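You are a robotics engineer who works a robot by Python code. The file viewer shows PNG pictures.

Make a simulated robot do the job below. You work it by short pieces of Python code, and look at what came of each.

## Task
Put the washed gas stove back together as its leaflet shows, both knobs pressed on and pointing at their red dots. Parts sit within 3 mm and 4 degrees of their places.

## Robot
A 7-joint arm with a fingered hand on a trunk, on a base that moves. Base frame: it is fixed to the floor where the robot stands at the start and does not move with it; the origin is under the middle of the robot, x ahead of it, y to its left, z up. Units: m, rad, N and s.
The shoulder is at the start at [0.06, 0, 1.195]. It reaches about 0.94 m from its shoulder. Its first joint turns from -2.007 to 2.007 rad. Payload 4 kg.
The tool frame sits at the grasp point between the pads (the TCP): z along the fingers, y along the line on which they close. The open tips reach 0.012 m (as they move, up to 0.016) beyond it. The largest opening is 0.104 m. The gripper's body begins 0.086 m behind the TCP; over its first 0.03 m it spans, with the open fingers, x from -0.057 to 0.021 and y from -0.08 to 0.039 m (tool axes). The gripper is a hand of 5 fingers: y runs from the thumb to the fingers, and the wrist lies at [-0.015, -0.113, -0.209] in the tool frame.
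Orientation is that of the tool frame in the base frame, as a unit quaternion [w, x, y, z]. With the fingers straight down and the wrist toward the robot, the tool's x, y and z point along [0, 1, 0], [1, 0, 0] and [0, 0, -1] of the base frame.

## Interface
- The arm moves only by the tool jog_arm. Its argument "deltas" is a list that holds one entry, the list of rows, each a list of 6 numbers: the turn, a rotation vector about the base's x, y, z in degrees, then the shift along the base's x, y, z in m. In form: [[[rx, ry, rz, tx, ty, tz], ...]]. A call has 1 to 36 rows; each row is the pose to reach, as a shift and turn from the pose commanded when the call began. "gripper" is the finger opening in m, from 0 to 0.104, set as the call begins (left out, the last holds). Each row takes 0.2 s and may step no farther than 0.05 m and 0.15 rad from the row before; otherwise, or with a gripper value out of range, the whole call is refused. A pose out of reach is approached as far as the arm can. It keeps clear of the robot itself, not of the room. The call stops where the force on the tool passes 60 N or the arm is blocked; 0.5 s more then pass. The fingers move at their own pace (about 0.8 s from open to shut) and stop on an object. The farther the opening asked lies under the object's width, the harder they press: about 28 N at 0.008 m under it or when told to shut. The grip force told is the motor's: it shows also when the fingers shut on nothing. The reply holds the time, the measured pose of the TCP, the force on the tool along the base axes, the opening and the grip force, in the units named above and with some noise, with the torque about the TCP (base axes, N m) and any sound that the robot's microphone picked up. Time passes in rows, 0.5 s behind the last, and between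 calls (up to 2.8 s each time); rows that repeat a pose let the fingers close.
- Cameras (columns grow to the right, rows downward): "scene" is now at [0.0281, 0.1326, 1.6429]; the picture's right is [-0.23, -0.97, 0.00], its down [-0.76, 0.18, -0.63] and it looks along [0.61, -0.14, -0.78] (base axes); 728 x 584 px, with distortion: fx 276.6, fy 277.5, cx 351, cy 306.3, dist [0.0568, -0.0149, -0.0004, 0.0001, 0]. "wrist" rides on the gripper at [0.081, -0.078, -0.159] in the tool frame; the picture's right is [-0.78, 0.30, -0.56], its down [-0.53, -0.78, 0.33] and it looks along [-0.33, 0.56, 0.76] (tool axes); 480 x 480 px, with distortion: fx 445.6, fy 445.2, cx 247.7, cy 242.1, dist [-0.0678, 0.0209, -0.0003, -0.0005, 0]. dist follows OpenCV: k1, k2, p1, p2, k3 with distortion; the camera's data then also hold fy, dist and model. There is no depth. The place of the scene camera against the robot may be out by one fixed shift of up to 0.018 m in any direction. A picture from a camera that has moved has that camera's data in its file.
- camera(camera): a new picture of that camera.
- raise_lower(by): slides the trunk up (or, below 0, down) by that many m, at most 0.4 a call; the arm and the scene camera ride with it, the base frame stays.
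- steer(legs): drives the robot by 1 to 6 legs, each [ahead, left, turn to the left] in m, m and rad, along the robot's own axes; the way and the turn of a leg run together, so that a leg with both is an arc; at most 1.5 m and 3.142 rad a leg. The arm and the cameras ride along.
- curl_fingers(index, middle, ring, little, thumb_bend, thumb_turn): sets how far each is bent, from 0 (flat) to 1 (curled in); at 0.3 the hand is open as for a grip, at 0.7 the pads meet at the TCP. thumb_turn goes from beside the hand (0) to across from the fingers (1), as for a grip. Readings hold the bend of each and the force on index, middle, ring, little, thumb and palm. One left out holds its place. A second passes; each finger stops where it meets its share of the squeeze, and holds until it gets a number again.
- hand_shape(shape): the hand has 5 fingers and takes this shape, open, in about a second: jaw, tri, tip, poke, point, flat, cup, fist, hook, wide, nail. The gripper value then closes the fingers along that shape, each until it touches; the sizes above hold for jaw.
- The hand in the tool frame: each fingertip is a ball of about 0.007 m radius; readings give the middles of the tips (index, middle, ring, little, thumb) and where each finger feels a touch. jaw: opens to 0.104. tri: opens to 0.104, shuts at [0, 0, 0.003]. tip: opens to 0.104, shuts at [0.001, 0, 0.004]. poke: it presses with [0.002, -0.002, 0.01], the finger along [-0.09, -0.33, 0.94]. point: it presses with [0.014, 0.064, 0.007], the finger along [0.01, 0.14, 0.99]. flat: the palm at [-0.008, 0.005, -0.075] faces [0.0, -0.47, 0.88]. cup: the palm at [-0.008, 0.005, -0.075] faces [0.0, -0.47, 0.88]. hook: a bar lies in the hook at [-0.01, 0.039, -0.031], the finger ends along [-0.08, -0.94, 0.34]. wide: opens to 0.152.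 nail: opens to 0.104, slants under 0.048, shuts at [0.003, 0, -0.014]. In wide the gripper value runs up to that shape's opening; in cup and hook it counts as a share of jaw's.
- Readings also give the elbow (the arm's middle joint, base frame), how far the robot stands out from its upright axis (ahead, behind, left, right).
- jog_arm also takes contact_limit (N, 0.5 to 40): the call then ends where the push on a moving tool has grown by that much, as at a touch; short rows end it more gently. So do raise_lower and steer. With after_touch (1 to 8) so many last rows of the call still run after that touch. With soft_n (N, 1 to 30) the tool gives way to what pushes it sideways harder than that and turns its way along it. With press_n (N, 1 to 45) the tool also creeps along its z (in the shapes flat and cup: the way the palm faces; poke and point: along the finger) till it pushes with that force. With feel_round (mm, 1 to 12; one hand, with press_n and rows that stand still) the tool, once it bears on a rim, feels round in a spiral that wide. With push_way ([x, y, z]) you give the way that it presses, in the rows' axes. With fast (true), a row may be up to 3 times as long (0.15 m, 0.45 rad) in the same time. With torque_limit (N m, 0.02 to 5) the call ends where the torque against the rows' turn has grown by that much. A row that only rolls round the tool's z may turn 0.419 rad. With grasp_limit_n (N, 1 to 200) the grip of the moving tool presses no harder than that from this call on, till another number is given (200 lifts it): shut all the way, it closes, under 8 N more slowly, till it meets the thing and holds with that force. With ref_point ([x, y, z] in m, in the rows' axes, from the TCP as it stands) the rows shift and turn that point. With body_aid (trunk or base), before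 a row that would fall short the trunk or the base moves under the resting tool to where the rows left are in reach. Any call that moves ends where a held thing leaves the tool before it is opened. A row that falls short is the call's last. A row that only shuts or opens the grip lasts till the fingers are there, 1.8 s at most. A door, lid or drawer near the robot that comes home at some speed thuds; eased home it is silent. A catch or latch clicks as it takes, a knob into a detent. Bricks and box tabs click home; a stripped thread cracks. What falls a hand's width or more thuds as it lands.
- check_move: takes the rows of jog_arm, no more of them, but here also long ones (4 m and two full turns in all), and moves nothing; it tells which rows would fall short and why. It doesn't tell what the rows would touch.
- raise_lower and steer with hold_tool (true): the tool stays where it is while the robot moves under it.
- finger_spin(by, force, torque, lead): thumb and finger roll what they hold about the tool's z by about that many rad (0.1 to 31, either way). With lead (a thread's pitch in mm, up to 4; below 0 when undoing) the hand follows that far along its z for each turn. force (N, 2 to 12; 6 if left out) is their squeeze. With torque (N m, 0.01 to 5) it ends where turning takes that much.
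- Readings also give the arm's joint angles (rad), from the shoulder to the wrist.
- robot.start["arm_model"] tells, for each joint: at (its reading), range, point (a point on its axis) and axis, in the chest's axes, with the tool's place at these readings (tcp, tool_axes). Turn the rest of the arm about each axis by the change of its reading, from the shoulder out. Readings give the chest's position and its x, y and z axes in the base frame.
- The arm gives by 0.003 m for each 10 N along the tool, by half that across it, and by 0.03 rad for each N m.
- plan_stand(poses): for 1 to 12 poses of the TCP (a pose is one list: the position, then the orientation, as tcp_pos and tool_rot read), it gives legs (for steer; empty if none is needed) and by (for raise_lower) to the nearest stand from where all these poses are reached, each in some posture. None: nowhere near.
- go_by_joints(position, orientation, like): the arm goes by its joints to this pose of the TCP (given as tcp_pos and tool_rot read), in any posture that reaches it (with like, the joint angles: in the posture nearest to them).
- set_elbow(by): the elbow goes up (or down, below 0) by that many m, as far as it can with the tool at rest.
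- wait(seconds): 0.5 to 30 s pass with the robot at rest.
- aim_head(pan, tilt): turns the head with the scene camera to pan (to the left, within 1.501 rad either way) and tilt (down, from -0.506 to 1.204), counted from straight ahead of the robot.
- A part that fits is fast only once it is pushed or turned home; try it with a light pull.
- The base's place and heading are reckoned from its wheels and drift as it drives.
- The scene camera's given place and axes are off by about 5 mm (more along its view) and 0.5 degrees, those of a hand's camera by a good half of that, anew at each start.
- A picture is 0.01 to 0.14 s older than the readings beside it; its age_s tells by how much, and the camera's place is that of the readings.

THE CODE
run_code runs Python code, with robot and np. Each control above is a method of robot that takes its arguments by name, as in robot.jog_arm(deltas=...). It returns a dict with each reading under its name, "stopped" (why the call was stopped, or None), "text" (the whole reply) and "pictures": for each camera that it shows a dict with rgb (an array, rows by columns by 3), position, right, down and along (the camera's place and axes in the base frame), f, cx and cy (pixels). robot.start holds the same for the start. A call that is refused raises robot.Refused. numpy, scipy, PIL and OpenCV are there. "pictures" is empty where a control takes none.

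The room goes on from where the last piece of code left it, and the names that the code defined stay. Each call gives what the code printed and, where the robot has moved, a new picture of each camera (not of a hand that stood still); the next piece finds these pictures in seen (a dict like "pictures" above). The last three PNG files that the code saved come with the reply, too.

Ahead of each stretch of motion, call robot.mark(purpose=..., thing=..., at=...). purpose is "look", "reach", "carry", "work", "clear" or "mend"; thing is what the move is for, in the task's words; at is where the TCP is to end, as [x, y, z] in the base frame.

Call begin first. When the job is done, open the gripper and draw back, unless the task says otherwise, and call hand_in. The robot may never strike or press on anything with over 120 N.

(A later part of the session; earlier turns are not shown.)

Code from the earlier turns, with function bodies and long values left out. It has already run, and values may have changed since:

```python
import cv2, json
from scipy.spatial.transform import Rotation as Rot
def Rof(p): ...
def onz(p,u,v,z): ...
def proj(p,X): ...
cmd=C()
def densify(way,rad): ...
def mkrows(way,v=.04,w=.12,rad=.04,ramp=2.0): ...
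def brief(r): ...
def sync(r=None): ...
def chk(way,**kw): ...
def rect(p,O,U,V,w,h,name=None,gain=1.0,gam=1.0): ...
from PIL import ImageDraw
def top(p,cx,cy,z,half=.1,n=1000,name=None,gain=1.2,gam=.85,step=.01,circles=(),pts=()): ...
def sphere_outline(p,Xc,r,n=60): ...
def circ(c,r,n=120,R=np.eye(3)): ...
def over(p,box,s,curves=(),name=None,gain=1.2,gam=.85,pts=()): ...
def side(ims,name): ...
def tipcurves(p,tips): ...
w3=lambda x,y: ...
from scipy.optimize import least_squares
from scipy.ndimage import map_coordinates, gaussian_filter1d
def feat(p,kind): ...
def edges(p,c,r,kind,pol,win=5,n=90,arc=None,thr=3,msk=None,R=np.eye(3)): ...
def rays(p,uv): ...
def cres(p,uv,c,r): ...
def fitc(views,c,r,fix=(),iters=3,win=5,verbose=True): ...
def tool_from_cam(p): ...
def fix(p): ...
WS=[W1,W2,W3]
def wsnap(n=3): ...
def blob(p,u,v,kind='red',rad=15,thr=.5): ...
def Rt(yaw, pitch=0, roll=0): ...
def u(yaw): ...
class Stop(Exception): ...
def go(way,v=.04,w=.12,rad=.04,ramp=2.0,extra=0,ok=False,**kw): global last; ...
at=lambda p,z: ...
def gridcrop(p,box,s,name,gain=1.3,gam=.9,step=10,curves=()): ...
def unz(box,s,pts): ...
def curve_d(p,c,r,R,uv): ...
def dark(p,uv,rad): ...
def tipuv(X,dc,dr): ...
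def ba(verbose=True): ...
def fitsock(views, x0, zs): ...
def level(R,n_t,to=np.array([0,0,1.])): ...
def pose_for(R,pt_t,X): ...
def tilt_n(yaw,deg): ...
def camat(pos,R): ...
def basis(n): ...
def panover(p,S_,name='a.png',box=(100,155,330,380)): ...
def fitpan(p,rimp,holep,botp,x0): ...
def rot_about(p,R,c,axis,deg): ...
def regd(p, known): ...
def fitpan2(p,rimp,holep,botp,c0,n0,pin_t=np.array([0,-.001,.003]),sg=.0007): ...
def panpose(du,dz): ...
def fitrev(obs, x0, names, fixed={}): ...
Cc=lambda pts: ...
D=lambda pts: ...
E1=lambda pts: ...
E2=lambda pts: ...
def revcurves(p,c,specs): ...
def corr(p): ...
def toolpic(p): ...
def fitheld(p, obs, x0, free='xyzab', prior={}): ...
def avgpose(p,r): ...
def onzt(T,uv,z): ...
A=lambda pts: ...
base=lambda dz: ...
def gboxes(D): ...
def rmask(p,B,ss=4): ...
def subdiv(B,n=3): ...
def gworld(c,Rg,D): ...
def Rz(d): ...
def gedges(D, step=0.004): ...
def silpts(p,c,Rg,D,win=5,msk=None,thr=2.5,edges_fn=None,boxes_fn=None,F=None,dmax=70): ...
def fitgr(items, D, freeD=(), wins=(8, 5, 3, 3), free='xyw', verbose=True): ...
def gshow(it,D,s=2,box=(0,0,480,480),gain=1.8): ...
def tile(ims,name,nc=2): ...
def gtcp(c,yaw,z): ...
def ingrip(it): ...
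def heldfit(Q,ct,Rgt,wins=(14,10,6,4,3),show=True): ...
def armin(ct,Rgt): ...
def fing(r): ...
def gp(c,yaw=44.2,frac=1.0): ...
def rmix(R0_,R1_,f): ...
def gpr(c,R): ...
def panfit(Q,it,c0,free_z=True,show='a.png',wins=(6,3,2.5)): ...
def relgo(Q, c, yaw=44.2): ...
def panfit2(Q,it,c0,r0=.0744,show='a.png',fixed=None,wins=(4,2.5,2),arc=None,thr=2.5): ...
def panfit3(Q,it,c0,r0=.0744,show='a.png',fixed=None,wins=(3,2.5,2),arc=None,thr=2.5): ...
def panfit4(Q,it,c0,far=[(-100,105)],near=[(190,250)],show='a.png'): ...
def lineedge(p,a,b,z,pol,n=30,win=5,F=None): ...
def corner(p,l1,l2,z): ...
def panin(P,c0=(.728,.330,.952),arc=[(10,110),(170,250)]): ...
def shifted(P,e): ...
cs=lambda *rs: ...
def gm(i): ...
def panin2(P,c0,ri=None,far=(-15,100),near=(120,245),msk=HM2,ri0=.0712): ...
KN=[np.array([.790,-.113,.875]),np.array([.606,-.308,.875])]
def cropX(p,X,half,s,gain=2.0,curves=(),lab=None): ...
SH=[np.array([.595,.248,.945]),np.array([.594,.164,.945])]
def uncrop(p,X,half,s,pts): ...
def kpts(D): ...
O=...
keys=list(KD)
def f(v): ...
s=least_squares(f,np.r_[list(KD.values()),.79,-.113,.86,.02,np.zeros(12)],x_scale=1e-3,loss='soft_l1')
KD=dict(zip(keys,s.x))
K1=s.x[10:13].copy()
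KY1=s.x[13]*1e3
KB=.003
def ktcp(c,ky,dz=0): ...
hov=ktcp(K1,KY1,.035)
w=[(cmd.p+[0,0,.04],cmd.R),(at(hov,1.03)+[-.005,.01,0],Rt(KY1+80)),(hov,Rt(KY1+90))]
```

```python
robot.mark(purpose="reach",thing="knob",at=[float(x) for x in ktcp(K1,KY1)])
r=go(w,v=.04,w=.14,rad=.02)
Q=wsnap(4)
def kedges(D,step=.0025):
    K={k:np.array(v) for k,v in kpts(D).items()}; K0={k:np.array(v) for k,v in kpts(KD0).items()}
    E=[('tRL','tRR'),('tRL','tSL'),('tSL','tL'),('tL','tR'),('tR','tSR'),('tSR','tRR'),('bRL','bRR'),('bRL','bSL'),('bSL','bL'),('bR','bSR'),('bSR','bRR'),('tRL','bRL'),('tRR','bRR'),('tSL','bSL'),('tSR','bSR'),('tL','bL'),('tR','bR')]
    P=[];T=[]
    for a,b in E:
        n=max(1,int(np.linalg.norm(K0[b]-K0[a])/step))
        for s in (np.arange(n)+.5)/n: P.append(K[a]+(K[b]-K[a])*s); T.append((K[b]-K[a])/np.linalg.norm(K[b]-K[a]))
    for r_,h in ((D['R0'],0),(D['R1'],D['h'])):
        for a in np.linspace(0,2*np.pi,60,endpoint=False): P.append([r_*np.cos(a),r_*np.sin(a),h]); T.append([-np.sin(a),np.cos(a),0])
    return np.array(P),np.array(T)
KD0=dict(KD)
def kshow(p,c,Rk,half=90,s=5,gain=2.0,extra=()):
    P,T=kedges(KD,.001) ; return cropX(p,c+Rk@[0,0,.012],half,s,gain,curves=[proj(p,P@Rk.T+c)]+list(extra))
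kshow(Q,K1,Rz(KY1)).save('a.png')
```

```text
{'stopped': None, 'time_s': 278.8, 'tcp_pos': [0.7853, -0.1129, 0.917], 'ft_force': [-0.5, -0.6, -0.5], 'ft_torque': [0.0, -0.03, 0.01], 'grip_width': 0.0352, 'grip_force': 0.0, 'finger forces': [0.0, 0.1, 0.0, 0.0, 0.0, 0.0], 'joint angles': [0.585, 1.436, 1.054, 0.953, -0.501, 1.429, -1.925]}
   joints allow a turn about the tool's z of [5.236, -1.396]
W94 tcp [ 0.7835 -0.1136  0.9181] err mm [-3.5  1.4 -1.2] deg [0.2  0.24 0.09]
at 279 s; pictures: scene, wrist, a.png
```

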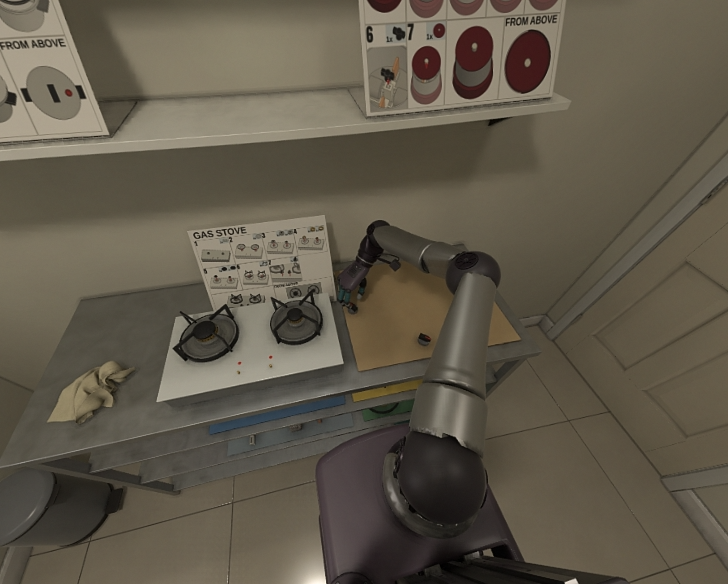

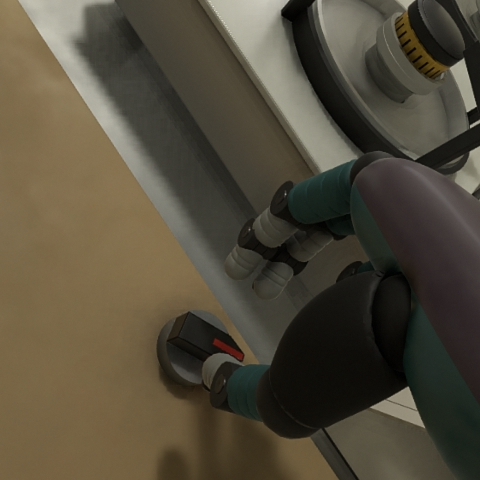

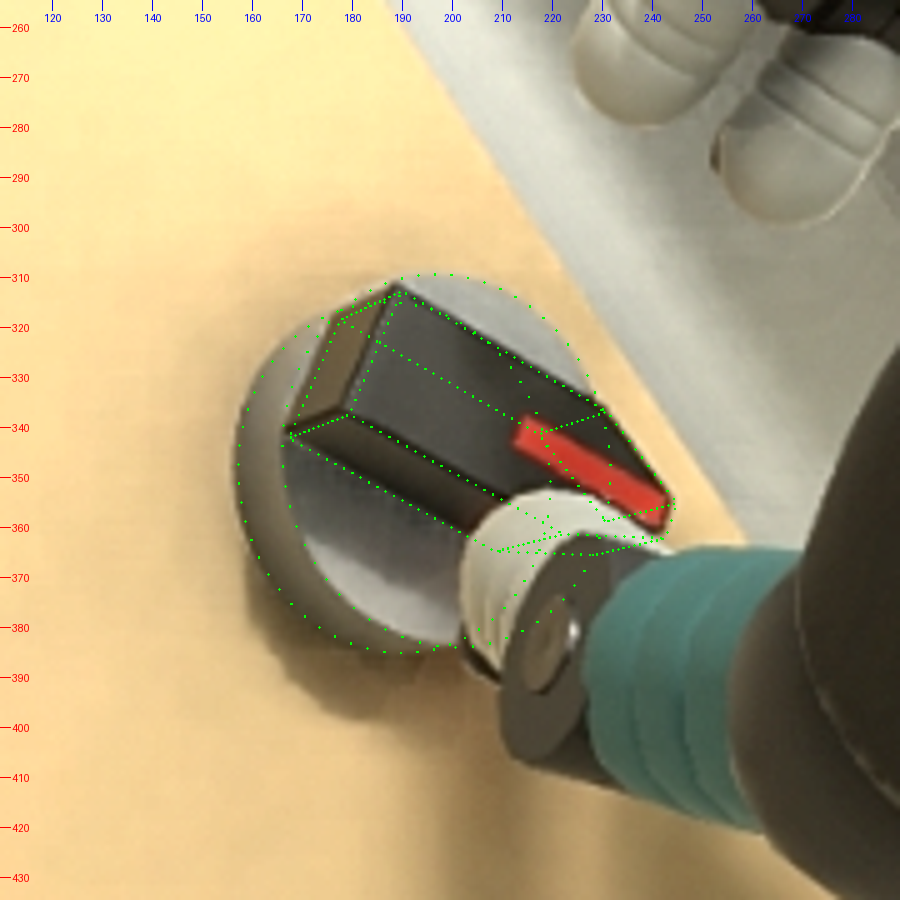

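```python
from scipy.spatial import ConvexHull
def khulls(D):
    K=kpts(D); bar=np.array([K[k] for k in K if k!='red']); t=np.linspace(0,2*np.pi,48,endpoint=False)
    disc=np.array([[r_*np.cos(a),r_*np.sin(a),h] for r_,h in((D['R0'],0),(D['R1'],D['h'])) for a in t])
    return [ConvexHull(bar).equations,ConvexHull(disc).equations]
def kvis(P,o,D):
    vis=np.ones(len(P),bool); Hs=khulls(D); d=o-P; d/=np.linalg.norm(d,axis=1)[:,None]
    for s in np.arange(.0012,.04,.0008):
        X=P+d*s
        for E in Hs: vis&=~((X@E[:,:3].T+E[:,3]).max(1)<-.00015)
    return vis
def kedges2(D):
    P,T=kedges(D); xs=np.linspace(.002,.017,7)
    P2=np.array([[x,sg*D['wr']/2,D['H']] for sg in(-1,1) for x in xs]+[[D['xr'],0,D['H']]]); T2=np.array([[1.,0,0]]*14+[[0,1.,0]])
    return np.r_[P,P2],np.r_[T,T2]
KD['wr']=.0036; KD0=dict(KD)
def fitknob(p,c,Rk,free='xyzw',msk=None,wins=(4,3,2,2),freeD=(),prior=None,thr=1.5):
    global KD
    A=p['rgb'].astype(float); D=dict(KD); c=np.array(c,float); c0=c.copy()
    for win in wins:
        P,T=kedges2(D); vis=kvis(P,Rk.T@(p['position']-c),D); Pw=P@Rk.T+c; q=proj(p,Pw); tg=proj(p,Pw+1e-4*(T@Rk.T))-q; nn=np.c_[tg[:,1],-tg[:,0]]; nn/=np.linalg.norm(nn,axis=1)[:,None]
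        s=np.arange(-win,win+.01,.25); ob=[]
        for i in np.where(vis)[0]:
            if q[i].min()<6 or q[i].max()>473 or (msk is not None and msk[int(q[i,1]+.5),int(q[i,0]+.5)]): continue
            xy=q[i]+s[:,None]*nn[i]; g=np.sqrt(sum((gaussian_filter1d(map_coordinates(A[...,ch],[xy[:,1],xy[:,0]],order=1),2.5,order=1,mode='nearest')*4)**2 for ch in range(3))/3); k=np.argmax(g)
            if k<2 or k>len(s)-3 or g[k]<thr: continue
            dk=(g[k-1]-g[k+1])/(2*(g[k-1]-2*g[k]+g[k+1])+1e-12); ob.append((i,q[i]+(s[k]+dk*.25)*nn[i],nn[i]))
        I=np.array([o[0] for o in ob]);U=np.array([o[1] for o in ob]);N=np.array([o[2] for o in ob])
        def un(v):
            x=dict(zip(free,v)); g=lambda k:x.get(k,0); d=dict(D); d.update({k:D[k]+v[len(free)+j] for j,k in enumerate(freeD)})
            return c+[g('x'),g('y'),g('z')],Rot.from_rotvec(np.array([g('a'),g('b'),g('w')])*50).as_matrix()@Rk,d
        def f(v):
            c_,R_,d=un(v); o=[((proj(p,kedges2(d)[0][I]@R_.T+c_)-U)*N).sum(1),v[len(free):]/.0005]
            if prior: o.append([(c_[2]-prior[0])/prior[1]])
            return np.concatenate(o)
        sol=least_squares(f,np.zeros(len(free)+len(freeD)),x_scale=1e-3,loss='soft_l1',f_scale=.4); c,Rk,D=un(sol.x)
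    if freeD: KD=D; print({k:round(float(D[k]),4) for k in freeD})
    print('knob',len(I),'mad',np.median(np.abs(sol.fun)).round(2),c,Rot.from_matrix(Rk).as_euler('xyz',degrees=True).round(2))
    t,R=p['tool']; ct=R.T@(c-t); Rt_=R.T@Rk; print(' in tool',ct,Rot.from_matrix(Rt_).as_euler('xyz',degrees=True).round(2))
    return dict(p=p,c=c,R=Rk,U=U,ct=ct,Rt=Rt_)
def pmask(*polys):
    M=np.zeros((480,480),np.uint8)
    for pl in polys: cv2.fillPoly(M,[np.array(pl,np.int32)],1)
    return M>0
MOPEN=pmask([(198,372),(203,356),(218,349),(236,353),(248,361),(290,360),(290,430),(205,415),(198,392)],[(220,250),(300,200),(300,305),(250,305),(222,280)])
kn=fitknob(Q,K1,Rz(KY1),msk=MOPEN,prior=(.8603,.001))
kn=fitknob(Q,kn['c'],kn['R'],msk=MOPEN,prior=(.8603,.001),freeD=('R0','R1','w','xb','xt','wr','xr'),wins=(2,2))
kshow(Q,kn['c'],kn['R'],60,8,extra=[kn['U']]).save('a.png')
```

```text
knob 125 mad 0.4 [ 0.7888 -0.1136  0.8603] [ 0.    0.   25.66]
 in tool [-0.0049 -0.0027  0.0578] [ 179.71    0.13 -178.93]
{'R0': 0.0187, 'R1': 0.0187, 'w': 0.0135, 'xb': 0.0177, 'xt': 0.0192, 'wr': 0.0036, 'xr': 0.0003}
knob 125 mad 0.25 [ 0.7889 -0.1142  0.8615] [ 0.    0.   25.91]
 in tool [-0.0047 -0.0032  0.0566] [ 179.71    0.13 -179.18]
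at 279 s; pictures: a.png
```

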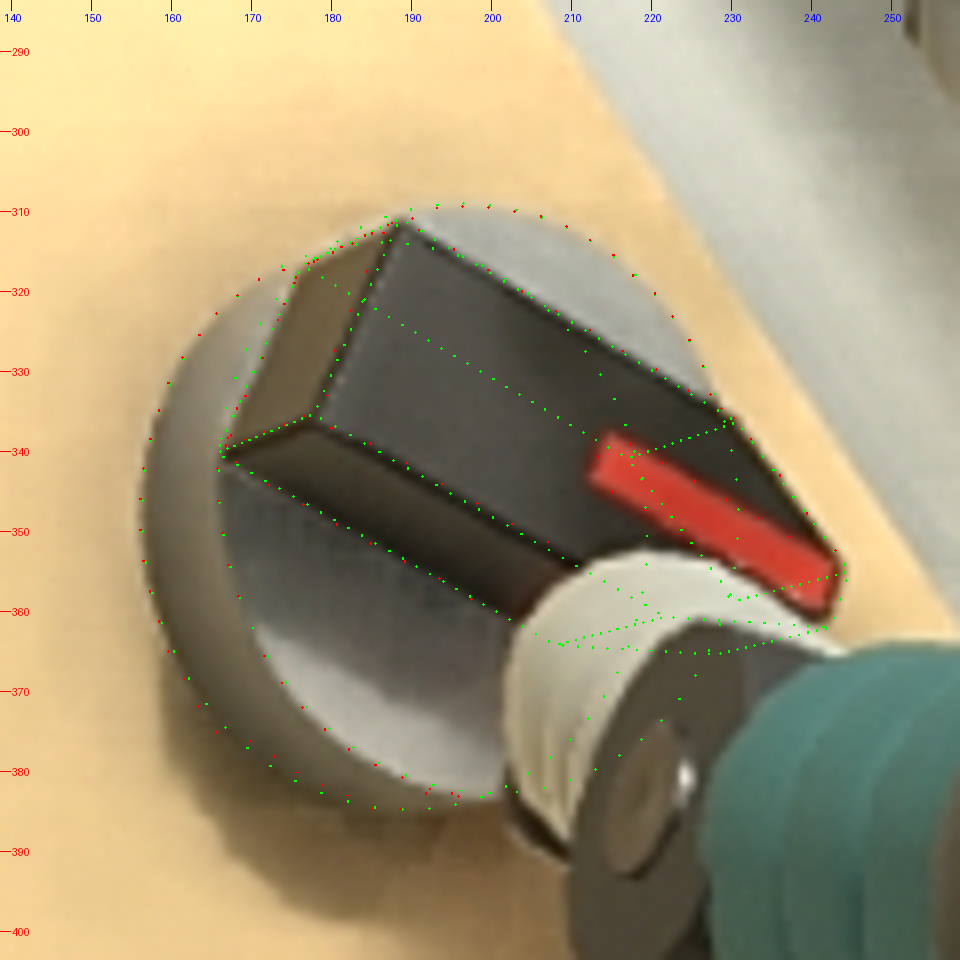

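```python
t,R=Q['tool']; ctk=np.array([-.0048,-.003,.0572])
tgt=cmd.p+R@(ctk-np.array([-.0035,-.0008,.0235]))
r=go([(tgt,Rt(25.9+90))],v=.015,contact_limit=4,ok=True); fing(r)
Q=wsnap(3); kn=fitknob(Q,kn['c'],kn['R'],msk=MOPEN,prior=(.861,.001),wins=(7,5,3,2))
ok_=abs(kn['ct'][0]+.0035)<.0022 and abs(kn['ct'][1])<.004 and abs(kn['ct'][2]-.0235)<.0022
if ok_:
    r=robot.jog_arm(deltas=[[[0]*6]],gripper=0.0); fing(r); print(r['grip_width'])
    Q=wsnap(4)
kshow(Q,kn['c'],kn['R'],60,8).save('a.png')
```

```text
{'stopped': None, 'time_s': 280.8, 'tcp_pos': [0.7903, -0.1145, 0.8846], 'ft_force': [-0.2, 0.1, -0.1], 'ft_torque': [0.02, -0.02, -0.01], 'grip_width': 0.0352, 'grip_force': 0.0, 'finger forces': [0.0, 0.0, 0.0, 0.0, 0.0, 0.1], 'joint angles': [0.559, 1.497, 1.028, 0.895, -0.51, 1.408, -1.957]}
   joints allow a turn about the tool's z of [5.236, -1.222]
280.8 [0.57, 0.57, 0.95, 0.96, 0.55, 1.0] [0.0, 0.0, 0.0, 0.0, 0.0, 0.1] 0.0 None
[[0.01, 0.024, 0.0032], [-0.0092, 0.0239, 0.0035], [-0.0248, -0.0066, -0.0562], [-0.0374, -0.0076, -0.0614], [0.0003, -0.0253, 0.0031]]
None
W95 tcp [ 0.789  -0.1149  0.8852] err mm [-0.   1.3 -0.4] deg [0.23 0.34 0.33]
knob 136 mad 0.31 [ 0.7896 -0.1153  0.8616] [ 0.    0.   26.29]
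 in tool [-0.0005 -0.0008  0.0236] [179.65   0.21 179.94]
at 281 s; pictures: scene, wrist, a.png
```

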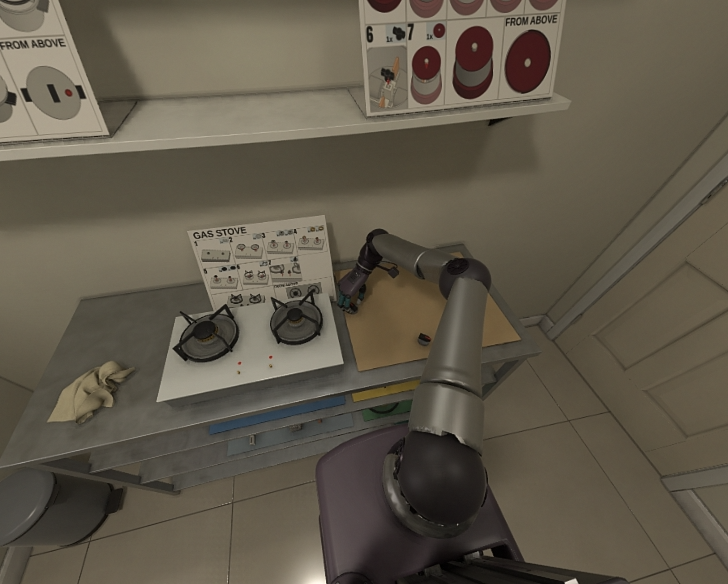

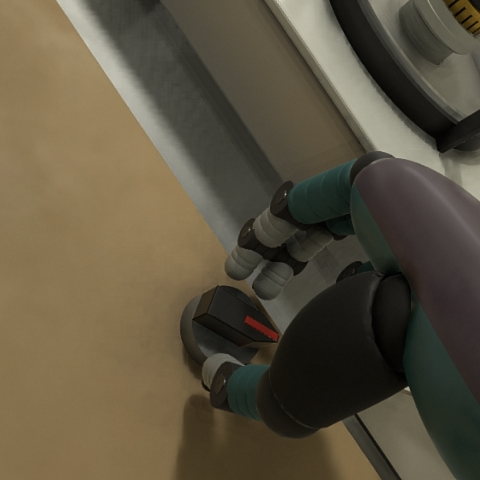

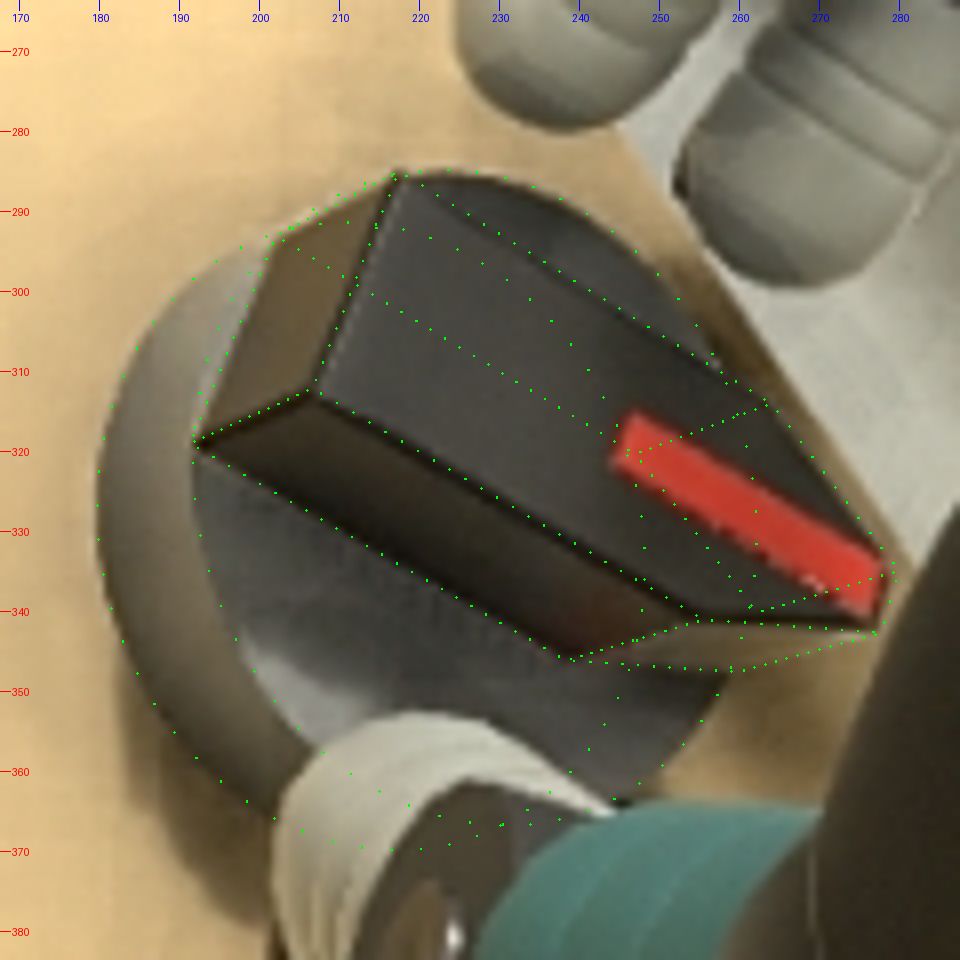

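```python
t,R=Q['tool']
r=go([(cmd.p+R@np.array([.003,0,0]),cmd.R)],v=.003,ramp=1)
r=robot.jog_arm(deltas=[[[0]*6]],gripper=0.0); fing(r); print(r['grip_width'])
Q=wsnap(4); t,R=Q['tool']
gridcrop(Q,(170,260,290,380),8,'a.png',gain=2)
```

```text
{'stopped': None, 'time_s': 281.8, 'tcp_pos': [0.7883, -0.1178, 0.8855], 'ft_force': [-0.8, 0.2, -0.3], 'ft_torque': [0.0, -0.02, -0.03], 'grip_width': 0.0352, 'grip_force': 0.0, 'finger forces': [0.0, 0.1, 0.0, 0.0, 0.0, 0.0], 'joint angles': [0.571, 1.491, 1.028, 0.913, -0.51, 1.403, -1.955]}
   joints allow a turn about the tool's z of [5.236, -1.222]
283.7 [0.69, 0.7, 0.98, 0.99, 0.64, 1.0] [12.0, 14.3, 0.1, 0.0, 26.3, 0.0] 27.9 [0.07, 0.25, 0.24]
[[0.008, 0.0091, 0.0043], [-0.0077, 0.0073, 0.0044], [-0.0253, -0.0068, -0.0593], [-0.0359, -0.0082, -0.0658], [0.0008, -0.0143, 0.0015]]
[[0.0086, 0.0053, 0.0023], [-0.0079, 0.0026, 0.0043], None, None, [0.0003, -0.0095, 0.0033]]
0.0067
W96 tcp [ 0.7857 -0.1164  0.8855] err mm [-0.6  1.2 -0.1] deg [0.18 0.39 0.3 ]
at 284 s; pictures: scene, wrist, a.png
```

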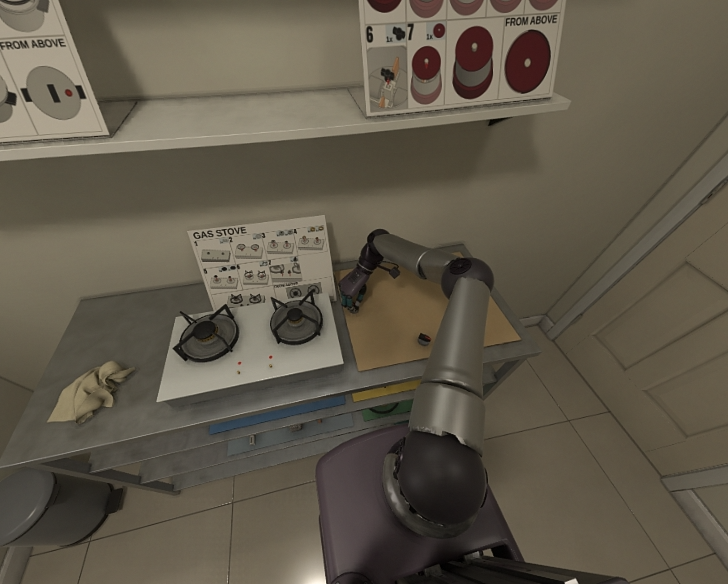

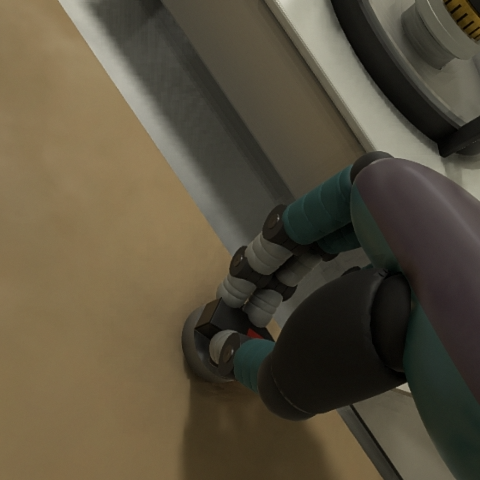

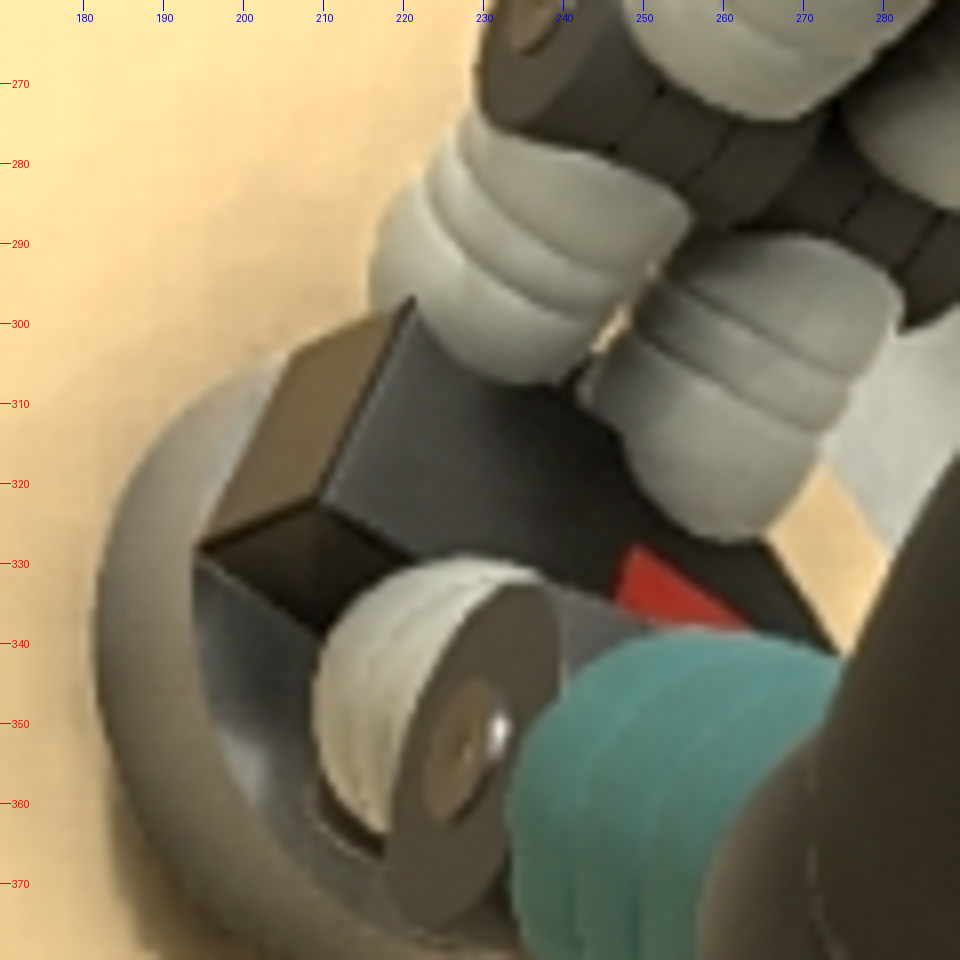

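```python
MHELD=pmask([(213,288),(228,262),(300,230),(300,315),(268,327),(256,331),(243,316),(230,310),(222,297),(214,298)],[(206,348),(210,333),(222,326),(240,328),(247,335),(275,338),(290,310),(300,420),(230,385),(215,372),(207,364)])
t,R=Q['tool']
def fitkman(p,box,s,pt,c0,R0_,free='xyzw',t1=(),t0=()):
    U=lambda a:np.array(unz(box,s,a)); K=kpts(KD); K['redL']=[KD['xr'],KD['wr']/2,KD['H']]; K['redR']=[KD['xr'],-KD['wr']/2,KD['H']]
    def un(v):
        x=dict(zip(free,v)); g=lambda k:x.get(k,0); return c0+[g('x'),g('y'),g('z')],Rot.from_rotvec(np.array([g('a'),g('b'),g('w')])*50).as_matrix()@R0_
    def f(v):
        c,Rk=un(v); o=[(proj(p,np.array([K[k] for k in pt])@Rk.T+c)-U(list(pt.values()))).ravel()]
        if len(t1): o.append(curve_d(p,c+Rk[:,2]*KD['h'],KD['R1'],Rk,U(t1)))
        if len(t0): o.append(curve_d(p,c,KD['R0'],Rk,U(t0)))
        return np.concatenate(o)
    s_=least_squares(f,np.zeros(len(free)),x_scale=1e-3); print('rms',s_.fun.std().round(2)); return un(s_.x)
c,Rk=fitkman(Q,(170,260,290,380),8,dict(tRL=(413,297),tRR=(320,502),bRL=(290,353),bRR=(197,548),redL=(636,544),redR=(614,602),tSL=(768,540)),kn['c'],kn['R'],'xyzabw',
   [(193,600),(200,680),(235,790),(290,870),(350,920)],[(95,630),(105,530),(140,450),(200,390),(120,760),(170,850),(240,920)])
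print(c,Rot.from_matrix(Rk).as_euler('xyz',degrees=True))
kn=fitknob(Q,c,Rk,free='xyzabw',msk=MHELD,wins=(2,2))
kn=fitknob(Q,c,Rz(Rot.from_matrix(Rk).as_euler('xyz',degrees=True)[2]),free='xyzw',msk=MHELD,wins=(2,2))
kshow(Q,kn['c'],kn['R'],60,8,extra=[kn['U']]).save('a.png')
```

```text
rms 0.58
[ 0.7908 -0.1188  0.8604] [ 0.5678  1.0075 22.7546]
knob 76 mad 0.32 [ 0.7914 -0.1189  0.8601] [-0.84  0.12 20.86]
 in tool [-0.0041 -0.005   0.0254] [ 178.85    0.17 -174.66]
knob 76 mad 0.31 [ 0.7912 -0.1191  0.8608] [ 0.   0.  20.8]
 in tool [-0.0039 -0.005   0.0246] [ 179.69    0.3  -174.6 ]
at 284 s; pictures: a.png
```

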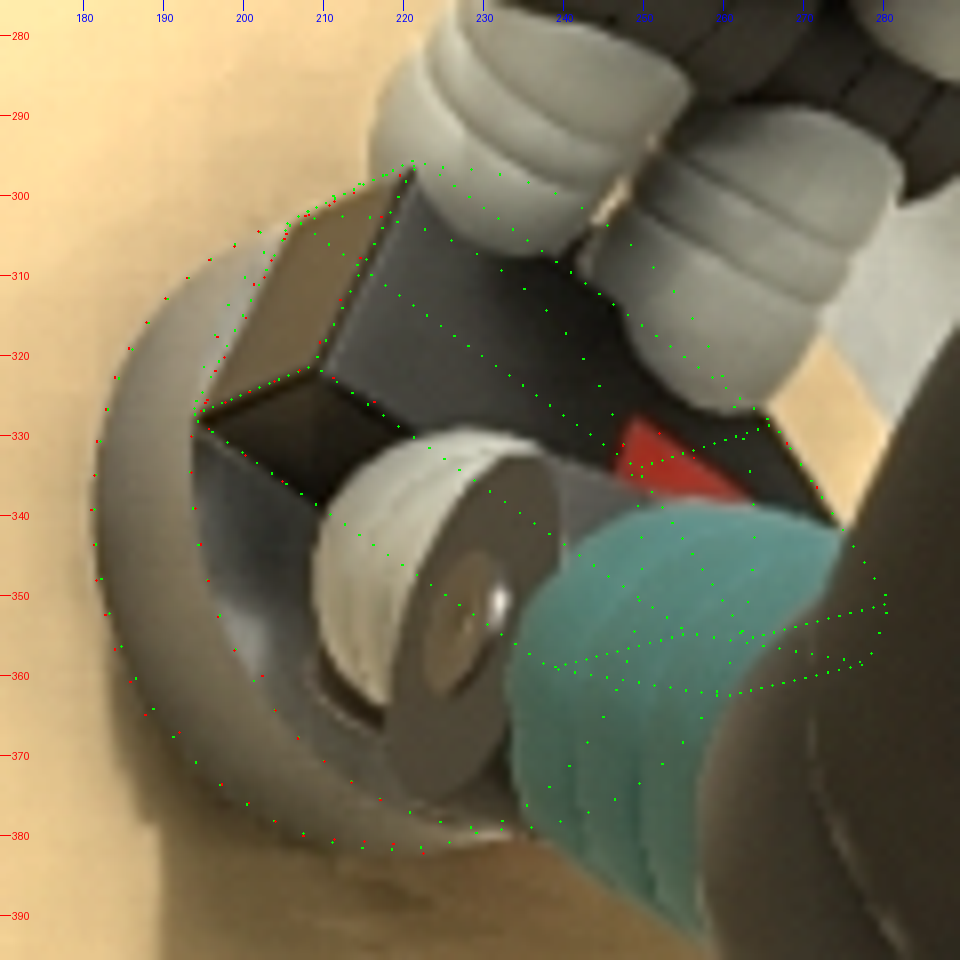

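```python
kct=np.array([-.004,-.005,.0248]); kRt=kn['Rt']
def kp(c,yaw=-.85):
    R=Rz(yaw)@kRt.T; return (np.array(c,float)-R@kct,R)
def kpr(c,R): return (np.array(c,float)-R@kct,R)
R_end=kp([0,0,0])[1]; SL=np.array([.5945,.2485,.937])
w=[kpr([.785,-.119,.95],cmd.R),kpr([.745,-.06,1.025],rmix(cmd.R,R_end,.3)),kpr([.62,.2,1.025],rmix(cmd.R,R_end,.95)),kpr(at(SL,1.002),R_end)]
chk(w)
robot.mark(purpose="carry",thing="knob",at=[float(x) for x in kp(at(SL,.94))[0]])
r=go(w,v=.036,rad=.03,ramp=3,extra=1); fing(r)
Q=wsnap(6); t,R=Q['tool']
kn=fitknob(Q,t+R@kct,R@kRt,free='xyzabw',msk=MHELD,wins=(4,3,2,2))
kshow(Q,kn['c'],kn['R'],90,5,1.5,extra=[kn['U'],proj(Q,[SL,SL+[0,0,.015]])]).save('a.png')
```

```text
16 every row is in reach
fingertips at the last pose, as now bent (base frame): [[0.583, 0.261, 1.022], [0.599, 0.261, 1.022], [0.617, 0.247, 1.085], [0.628, 0.247, 1.091], [0.591, 0.239, 1.024]]
{'stopped': None, 'time_s': 288.7, 'tcp_pos': [0.5911, 0.2521, 1.026], 'ft_force': [0.0, -0.4, 0.3], 'ft_torque': [0.0, 0.0, -0.03], 'grip_width': 0.0058, 'grip_force': 28.0, 'finger forces': [11.6, 16.1, 0.0, 0.0, 27.7, 0.0], 'joint angles': [0.159, 0.913, 1.045, 1.742, -0.34, 0.51, -0.852]}
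   touch [[0.0094, 0.0049, 0.0045], [-0.0096, 0.0043, 0.0035], None, None, [-0.0008, -0.0106, 0.0027]]
   joints allow a turn about the tool's z of [4.189, -2.618]
288.7 [0.69, 0.7, 1.0, 1.0, 0.64, 1.0] [11.6, 16.1, 0.0, 0.0, 27.7, 0.0] 28.0 None
[[0.008, 0.0091, 0.0043], [-0.0102, 0.0083, 0.0038], [-0.0247, -0.0043, -0.0659], [-0.037, -0.005, -0.0713], [-0.0016, -0.014, 0.0026]]
[[0.0094, 0.0049, 0.0045], [-0.0096, 0.0043, 0.0035], None, None, [-0.0008, -0.0106, 0.0027]]
W97 tcp [0.5895 0.253  1.0267] err mm [-0.8  0.  -0.2] deg [0.44 0.31 0.4 ]
knob 81 mad 0.15 [0.5951 0.2485 1.0011] [-2.03 -0.13  1.11]
 in tool [-0.0054 -0.0054  0.0255] [ 177.22    0.72 -176.16]
at 289 s; pictures: scene, wrist, a.png
```

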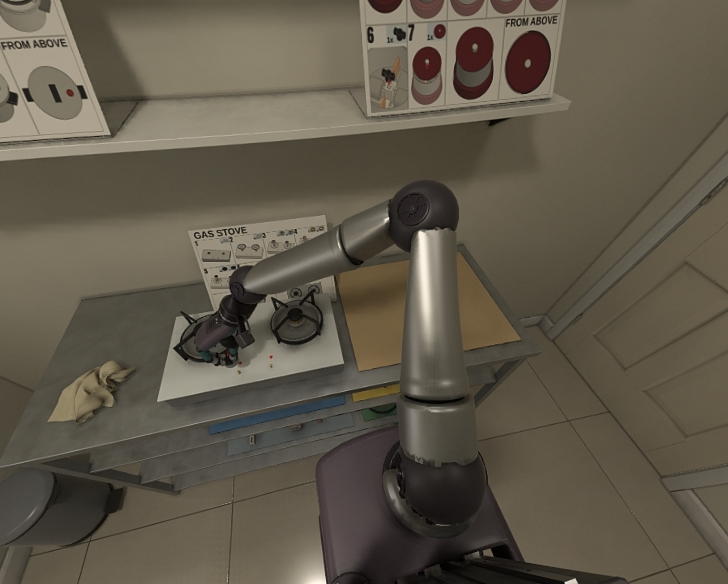

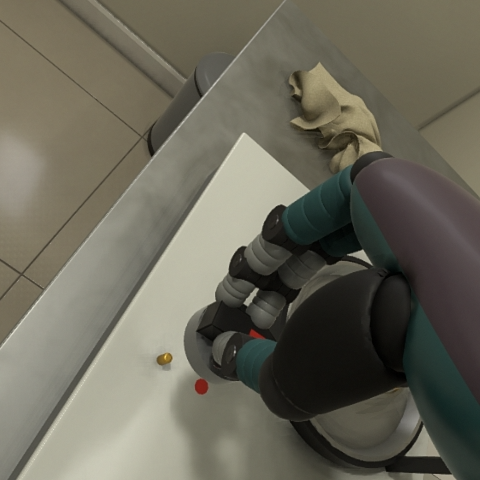

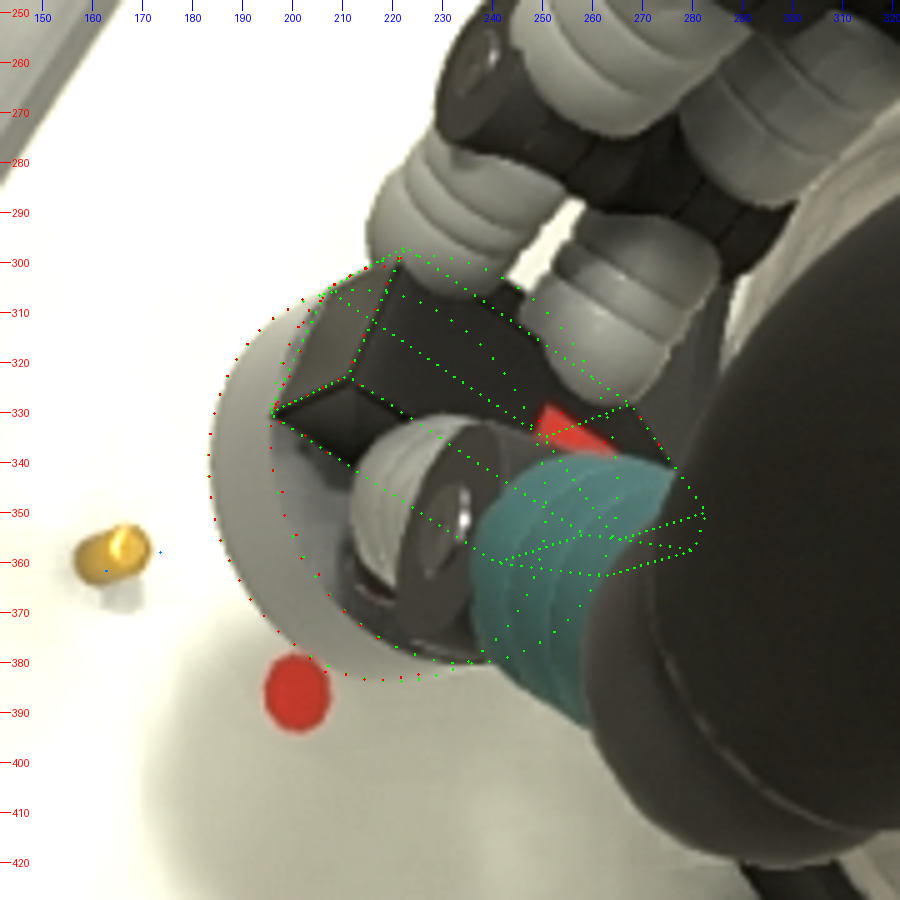

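```python
Q97=Q
def shaftfit(p,c0,z0,r0=.003,h0=.009,fixed=()):
    # silhouette of an upright cylinder, from the brass colour
    A=p['rgb'].astype(float); S=(A[...,0]-A[...,2])/(A.sum(2)/3+5); q=proj(p,[c0[0],c0[1],z0+.004])[0]
    x0,y0=int(q[0])-22,int(q[1])-22; sub=S[y0:y0+44,x0:x0+44]; big=cv2.resize(sub,None,fx=8,fy=8,interpolation=cv2.INTER_CUBIC)
    bg=np.median(sub); fg=np.percentile(sub[sub>bg+.3],40); m=(big>(bg+fg)/2*.85).astype(np.uint8)
    cs_=cv2.findContours(m,cv2.RETR_EXTERNAL,cv2.CHAIN_APPROX_NONE)[0]; cn=min([c for c in cs_ if len(c)>100],key=lambda c:np.linalg.norm(c[:,0].mean(0)-176))[:,0]
    U=(cv2.convexHull(cn)[:,0]+.5)/8-.5+[x0,y0]; U=(cn[::6]+.5)/8-.5+[x0,y0]
    def hull(v):
        P=np.r_[circ([v[0],v[1],z0],v[2],48),circ([v[0],v[1],z0+v[3]],v[2],48)]; q=proj(p,P); return q[ConvexHull(q).vertices],ConvexHull(q).equations
    def f(v):
        E=hull(v)[1]; o=list((U@E[:,:2].T+E[:,2]).max(1))
        if 'r' in fixed: o.append((v[2]-r0)*1e5)
        if 'h' in fixed: o.append((v[3]-h0)*1e5)
        return o
    s_=least_squares(f,[c0[0],c0[1],r0,h0],x_scale=1e-3); print('shaft',s_.x.round(4),'rms',s_.fun.std().round(2)); return s_.x,hull(s_.x)[0],U
def dotfit(p,c0,z0):
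    d=dict(x=c0[0],y=c0[1],z=z0,r=.004)
    for win in (5,3,2):
        e=edges(p,[d['x'],d['y'],z0],d['r'],'red',-1,win=win,n=40,thr=4); d=fitrev([(p,'r','z',e)],d,None,fixed=dict(z=z0))
    return np.array([d['x'],d['y'],z0])
ZT=.9372
sh,hl,U=shaftfit(Q,onz(Q,161,360,ZT),ZT); dt=dotfit(Q,onz(Q,201,386,ZT),ZT); print(dt[:2]-sh[:2],np.degrees(np.arctan2(*(dt[:2]-sh[:2])[::-1])))
k=corner(Q,((22,470),(235,145)),((252,139),(305,182)),ZT); print(k,sh[:2]-k)
tile([over(Q,(145,340,185,380),16,[hl,U],None,1.2,1),over(Q,(145,340,185,380),16,[],None,1.2,1),over(Q,(0,120,320,480),2,[],None,1.2,1)],'a.png',3)
```

```text
shaft [0.5929 0.249  0.0029 0.0086] rms 0.12
{'x': 0.623, 'y': 0.2486, 'r': 0.0045, 'z': 0.9372} rms 0.07
{'x': 0.623, 'y': 0.2486, 'r': 0.0045, 'z': 0.9372} rms 0.07
{'x': 0.623, 'y': 0.2486, 'r': 0.0045, 'z': 0.9372} rms 0.07
[ 0.0301 -0.0004] -0.7604064079472357
line [0.5596 0.2759] angle 89.14 rms mm 0.04
line [0.6016 0.4464] angle -0.69 rms mm 0.06
[0.5622 0.4469] [ 0.0306 -0.1979]
at 289 s; pictures: a.png
```

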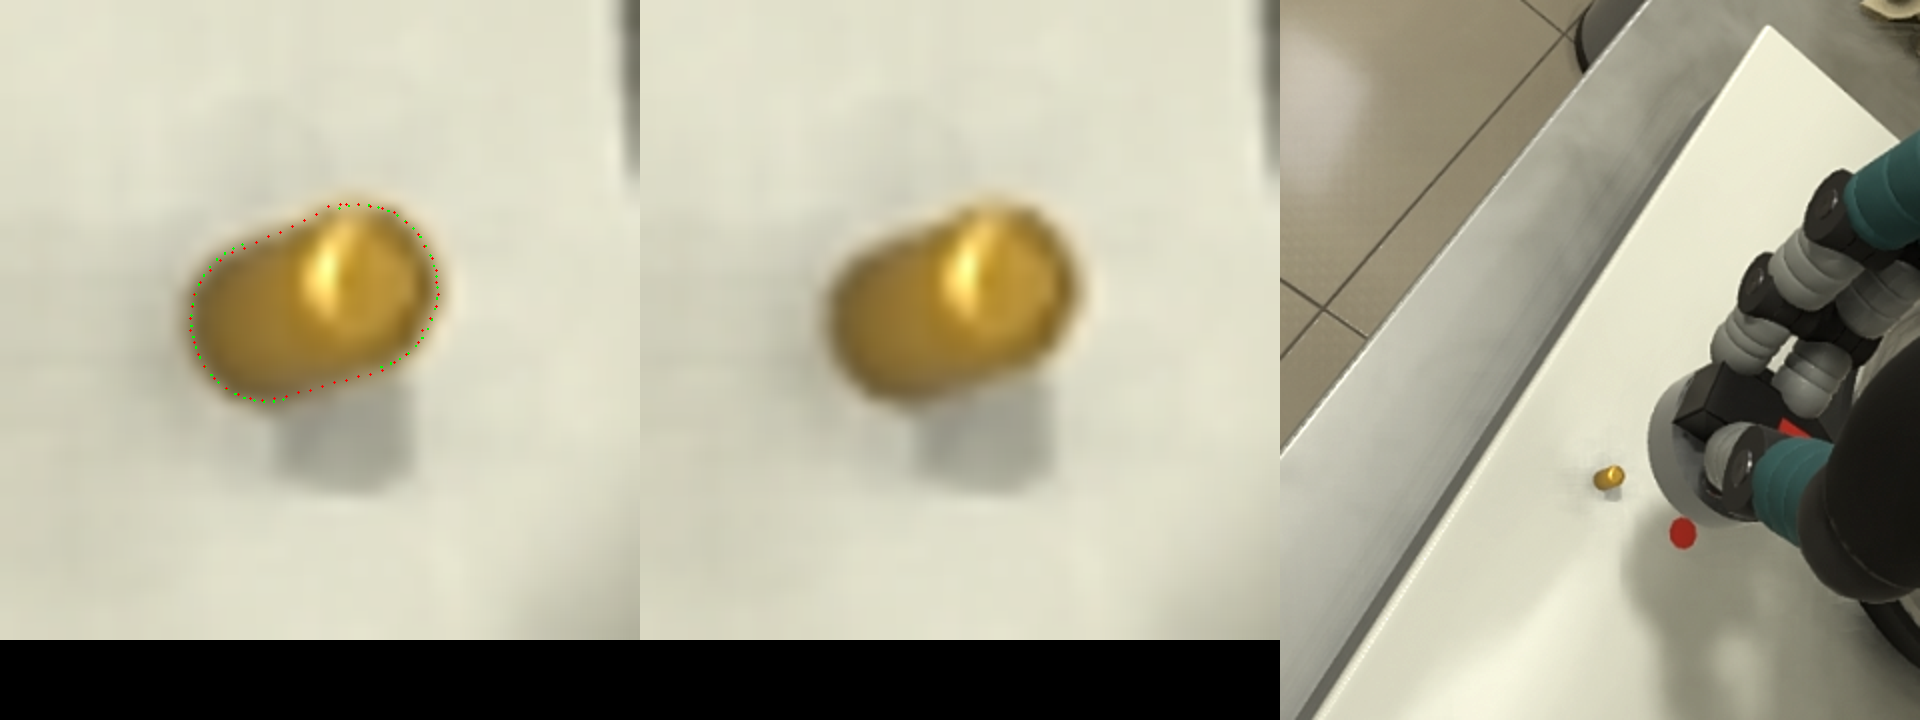

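```python
def kmeas(p,c,Rk,msk,win=2,thr=2,step=.001):
    A=p['rgb'].astype(float); P,T=kedges3(); vis=kvis(P,Rk.T@(p['position']-c),KD); Pw=P@Rk.T+c; q=proj(p,Pw); tg=proj(p,Pw+1e-4*(T@Rk.T))-q; nn=np.c_[tg[:,1],-tg[:,0]]; nn/=np.linalg.norm(nn,axis=1)[:,None]
    s=np.arange(-win,win+.01,.25); out={}
    for i in np.where(vis)[0]:
        if msk[int(q[i,1]+.5),int(q[i,0]+.5)]: continue
        xy=q[i]+s[:,None]*nn[i]
        if LAB[i].startswith('red'): g=np.abs(gaussian_filter1d(map_coordinates(A[...,0],[xy[:,1],xy[:,0]],order=1),2.5,order=1,mode='nearest')*4)
        else: g=np.abs(gaussian_filter1d(map_coordinates(A.mean(2),[xy[:,1],xy[:,0]],order=1),2.5,order=1,mode='nearest')*4)
        k=np.argmax(g)
        if k<2 or k>len(s)-3 or g[k]<thr: continue
        dk=(g[k-1]-g[k+1])/(2*(g[k-1]-2*g[k]+g[k+1])+1e-12); d=s[k]+dk*.25; out[i]=(d,q[i]+d*nn[i],nn[i],g[k])
    return out
def kedges3():
    global LAB
    K={k:np.array(v) for k,v in kpts(KD).items()}; H=KD['H']+.0003; wr=KD['wr']/2
    K.update(r0L=np.array([KD['xr'],wr,H]),r0R=np.array([KD['xr'],-wr,H]),r1L=np.array([.0185,wr,H]),r1R=np.array([.0185,-wr,H]))
    E=[('tRL','tRR'),('tRL','tSL'),('tSL','tL'),('tR','tSR'),('tSR','tRR'),('bRL','bRR'),('bR','bSR'),('bSR','bRR'),('tRL','bRL'),('tRR','bRR'),('r0L','r0R'),('r0L','r1L'),('r0R','r1R')]
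    P=[];T=[];LAB=[]
    for a,b in E:
        L=np.linalg.norm(K[b]-K[a])
        for s in np.arange(.0011,L-.001,.0006): P.append(K[a]+(K[b]-K[a])*s/L); T.append((K[b]-K[a])/L); LAB.append(('red' if a[0]=='r' else '')+a+b)
    for r_,h,l in ((KD['R0'],0,'c0'),(KD['R1'],KD['h'],'c1')):
        for a in np.linspace(0,2*np.pi,120,endpoint=False): P.append([r_*np.cos(a),r_*np.sin(a),h]); T.append([-np.sin(a),np.cos(a),0]); LAB.append(l)
    return np.array(P),np.array(T)
def ksum(m):
    for l in dict.fromkeys(LAB):
        v=[m[i][0] for i in m if LAB[i]==l]; g=[m[i][3] for i in m if LAB[i]==l]
        if v: print('  %-10s n%3d med %.2f sd %.2f first %.2f last %.2f g %.0f'%(l,len(v),np.median(v),np.std(v),np.mean(v[:3]),np.mean(v[-3:]),np.median(g)))
k95=fitknob(WS[94],[.7896,-.1153,.8616],Rz(26.29),msk=MOPEN,prior=(.8616,.001),wins=(2,2))
m95=kmeas(WS[94],k95['c'],k95['R'],MOPEN); ksum(m95)
MH2=pmask([(212,288),(228,262),(300,230),(300,315),(270,326),(260,331),(243,314),(230,309),(223,298),(214,298)],[(208,350),(212,335),(224,328),(240,329),(248,336),(275,337),(290,310),(300,420),(232,385),(217,372),(208,364)])
m97=kmeas(Q,kn['c'],kn['R'],MH2); ksum(m97)
tile([kshow(WS[94],k95['c'],k95['R'],55,8,2.5,extra=[[m[1] for m in m95.values()]]),kshow(Q,kn['c'],kn['R'],55,8,2.5,extra=[[m[1] for m in m97.values()]])],'a.png')
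```

```text
knob 136 mad 0.3 [ 0.7896 -0.1154  0.8617] [ 0.    0.   26.26]
 in tool [-0.0004 -0.0008  0.0235] [179.65   0.21 179.97]
  tRLtRR     n 19 med 0.33 sd 0.90 first -1.28 last -0.02 g 8
  tRLtSL     n 37 med -0.08 sd 0.76 first 0.49 last -0.18 g 4
  tSLtL      n 17 med -0.26 sd 0.39 first -0.39 last 0.41 g 15
  tRtSR      n 17 med 0.06 sd 0.13 first -0.04 last 0.31 g 14
  tSRtRR     n 40 med -0.65 sd 0.47 first -0.14 last 0.01 g 9
  bRLbRR     n 19 med 0.25 sd 0.15 first 0.07 last 0.46 g 16
  bRbSR      n 16 med -0.25 sd 0.37 first -0.08 last -1.01 g 6
  bSRbRR     n 40 med 0.02 sd 0.11 first -0.12 last -0.04 g 8
  tRLbRL     n 20 med 0.34 sd 0.10 first 0.35 last 0.38 g 22
  tRRbRR     n 20 med -0.46 sd 0.17 first -0.51 last -0.78 g 12
  redr0Lr0R  n  3 med -0.84 sd 0.07 first -0.83 last -0.83 g 27
  redr0Lr1L  n 27 med -0.18 sd 0.10 first -0.23 last -0.17 g 26
  redr0Rr1R  n 27 med 0.18 sd 0.27 first 0.30 last -0.22 g 25
  c0         n 43 med -0.21 sd 0.39 first 0.87 last -0.48 g 14
  c1         n 53 med 0.04 sd 0.62 first 0.93 last -0.11 g 13
  tRLtRR     n 18 med -0.41 sd 0.10 first -0.59 last -0.35 g 11
  tSLtL      n  6 med 0.14 sd 0.08 first 0.17 last 0.08 g 7
  tSRtRR     n  7 med -0.15 sd 0.26 first -0.40 last 0.13 g 6
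  bRLbRR     n 19 med 0.40 sd 0.74 first -0.58 last 0.46 g 22
  bSRbRR     n 12 med 0.02 sd 0.17 first 0.03 last 0.10 g 11
  tRLbRL     n 16 med -0.06 sd 0.73 first 1.50 last -0.11 g 59
  tRRbRR     n 20 med -0.10 sd 0.21 first -0.07 last -0.64 g 14
  redr0Lr0R  n  3 med -0.16 sd 0.05 first -0.19 last -0.19 g 39
  redr0Lr1L  n 10 med -0.12 sd 0.10 first -0.13 last 0.02 g 41
  c0         n 58 med -0.04 sd 0.45 first 0.20 last 1.11 g 32
  c1         n 47 med 0.02 sd 0.52 first 0.96 last -0.37 g 17
at 289 s; pictures: a.png
```

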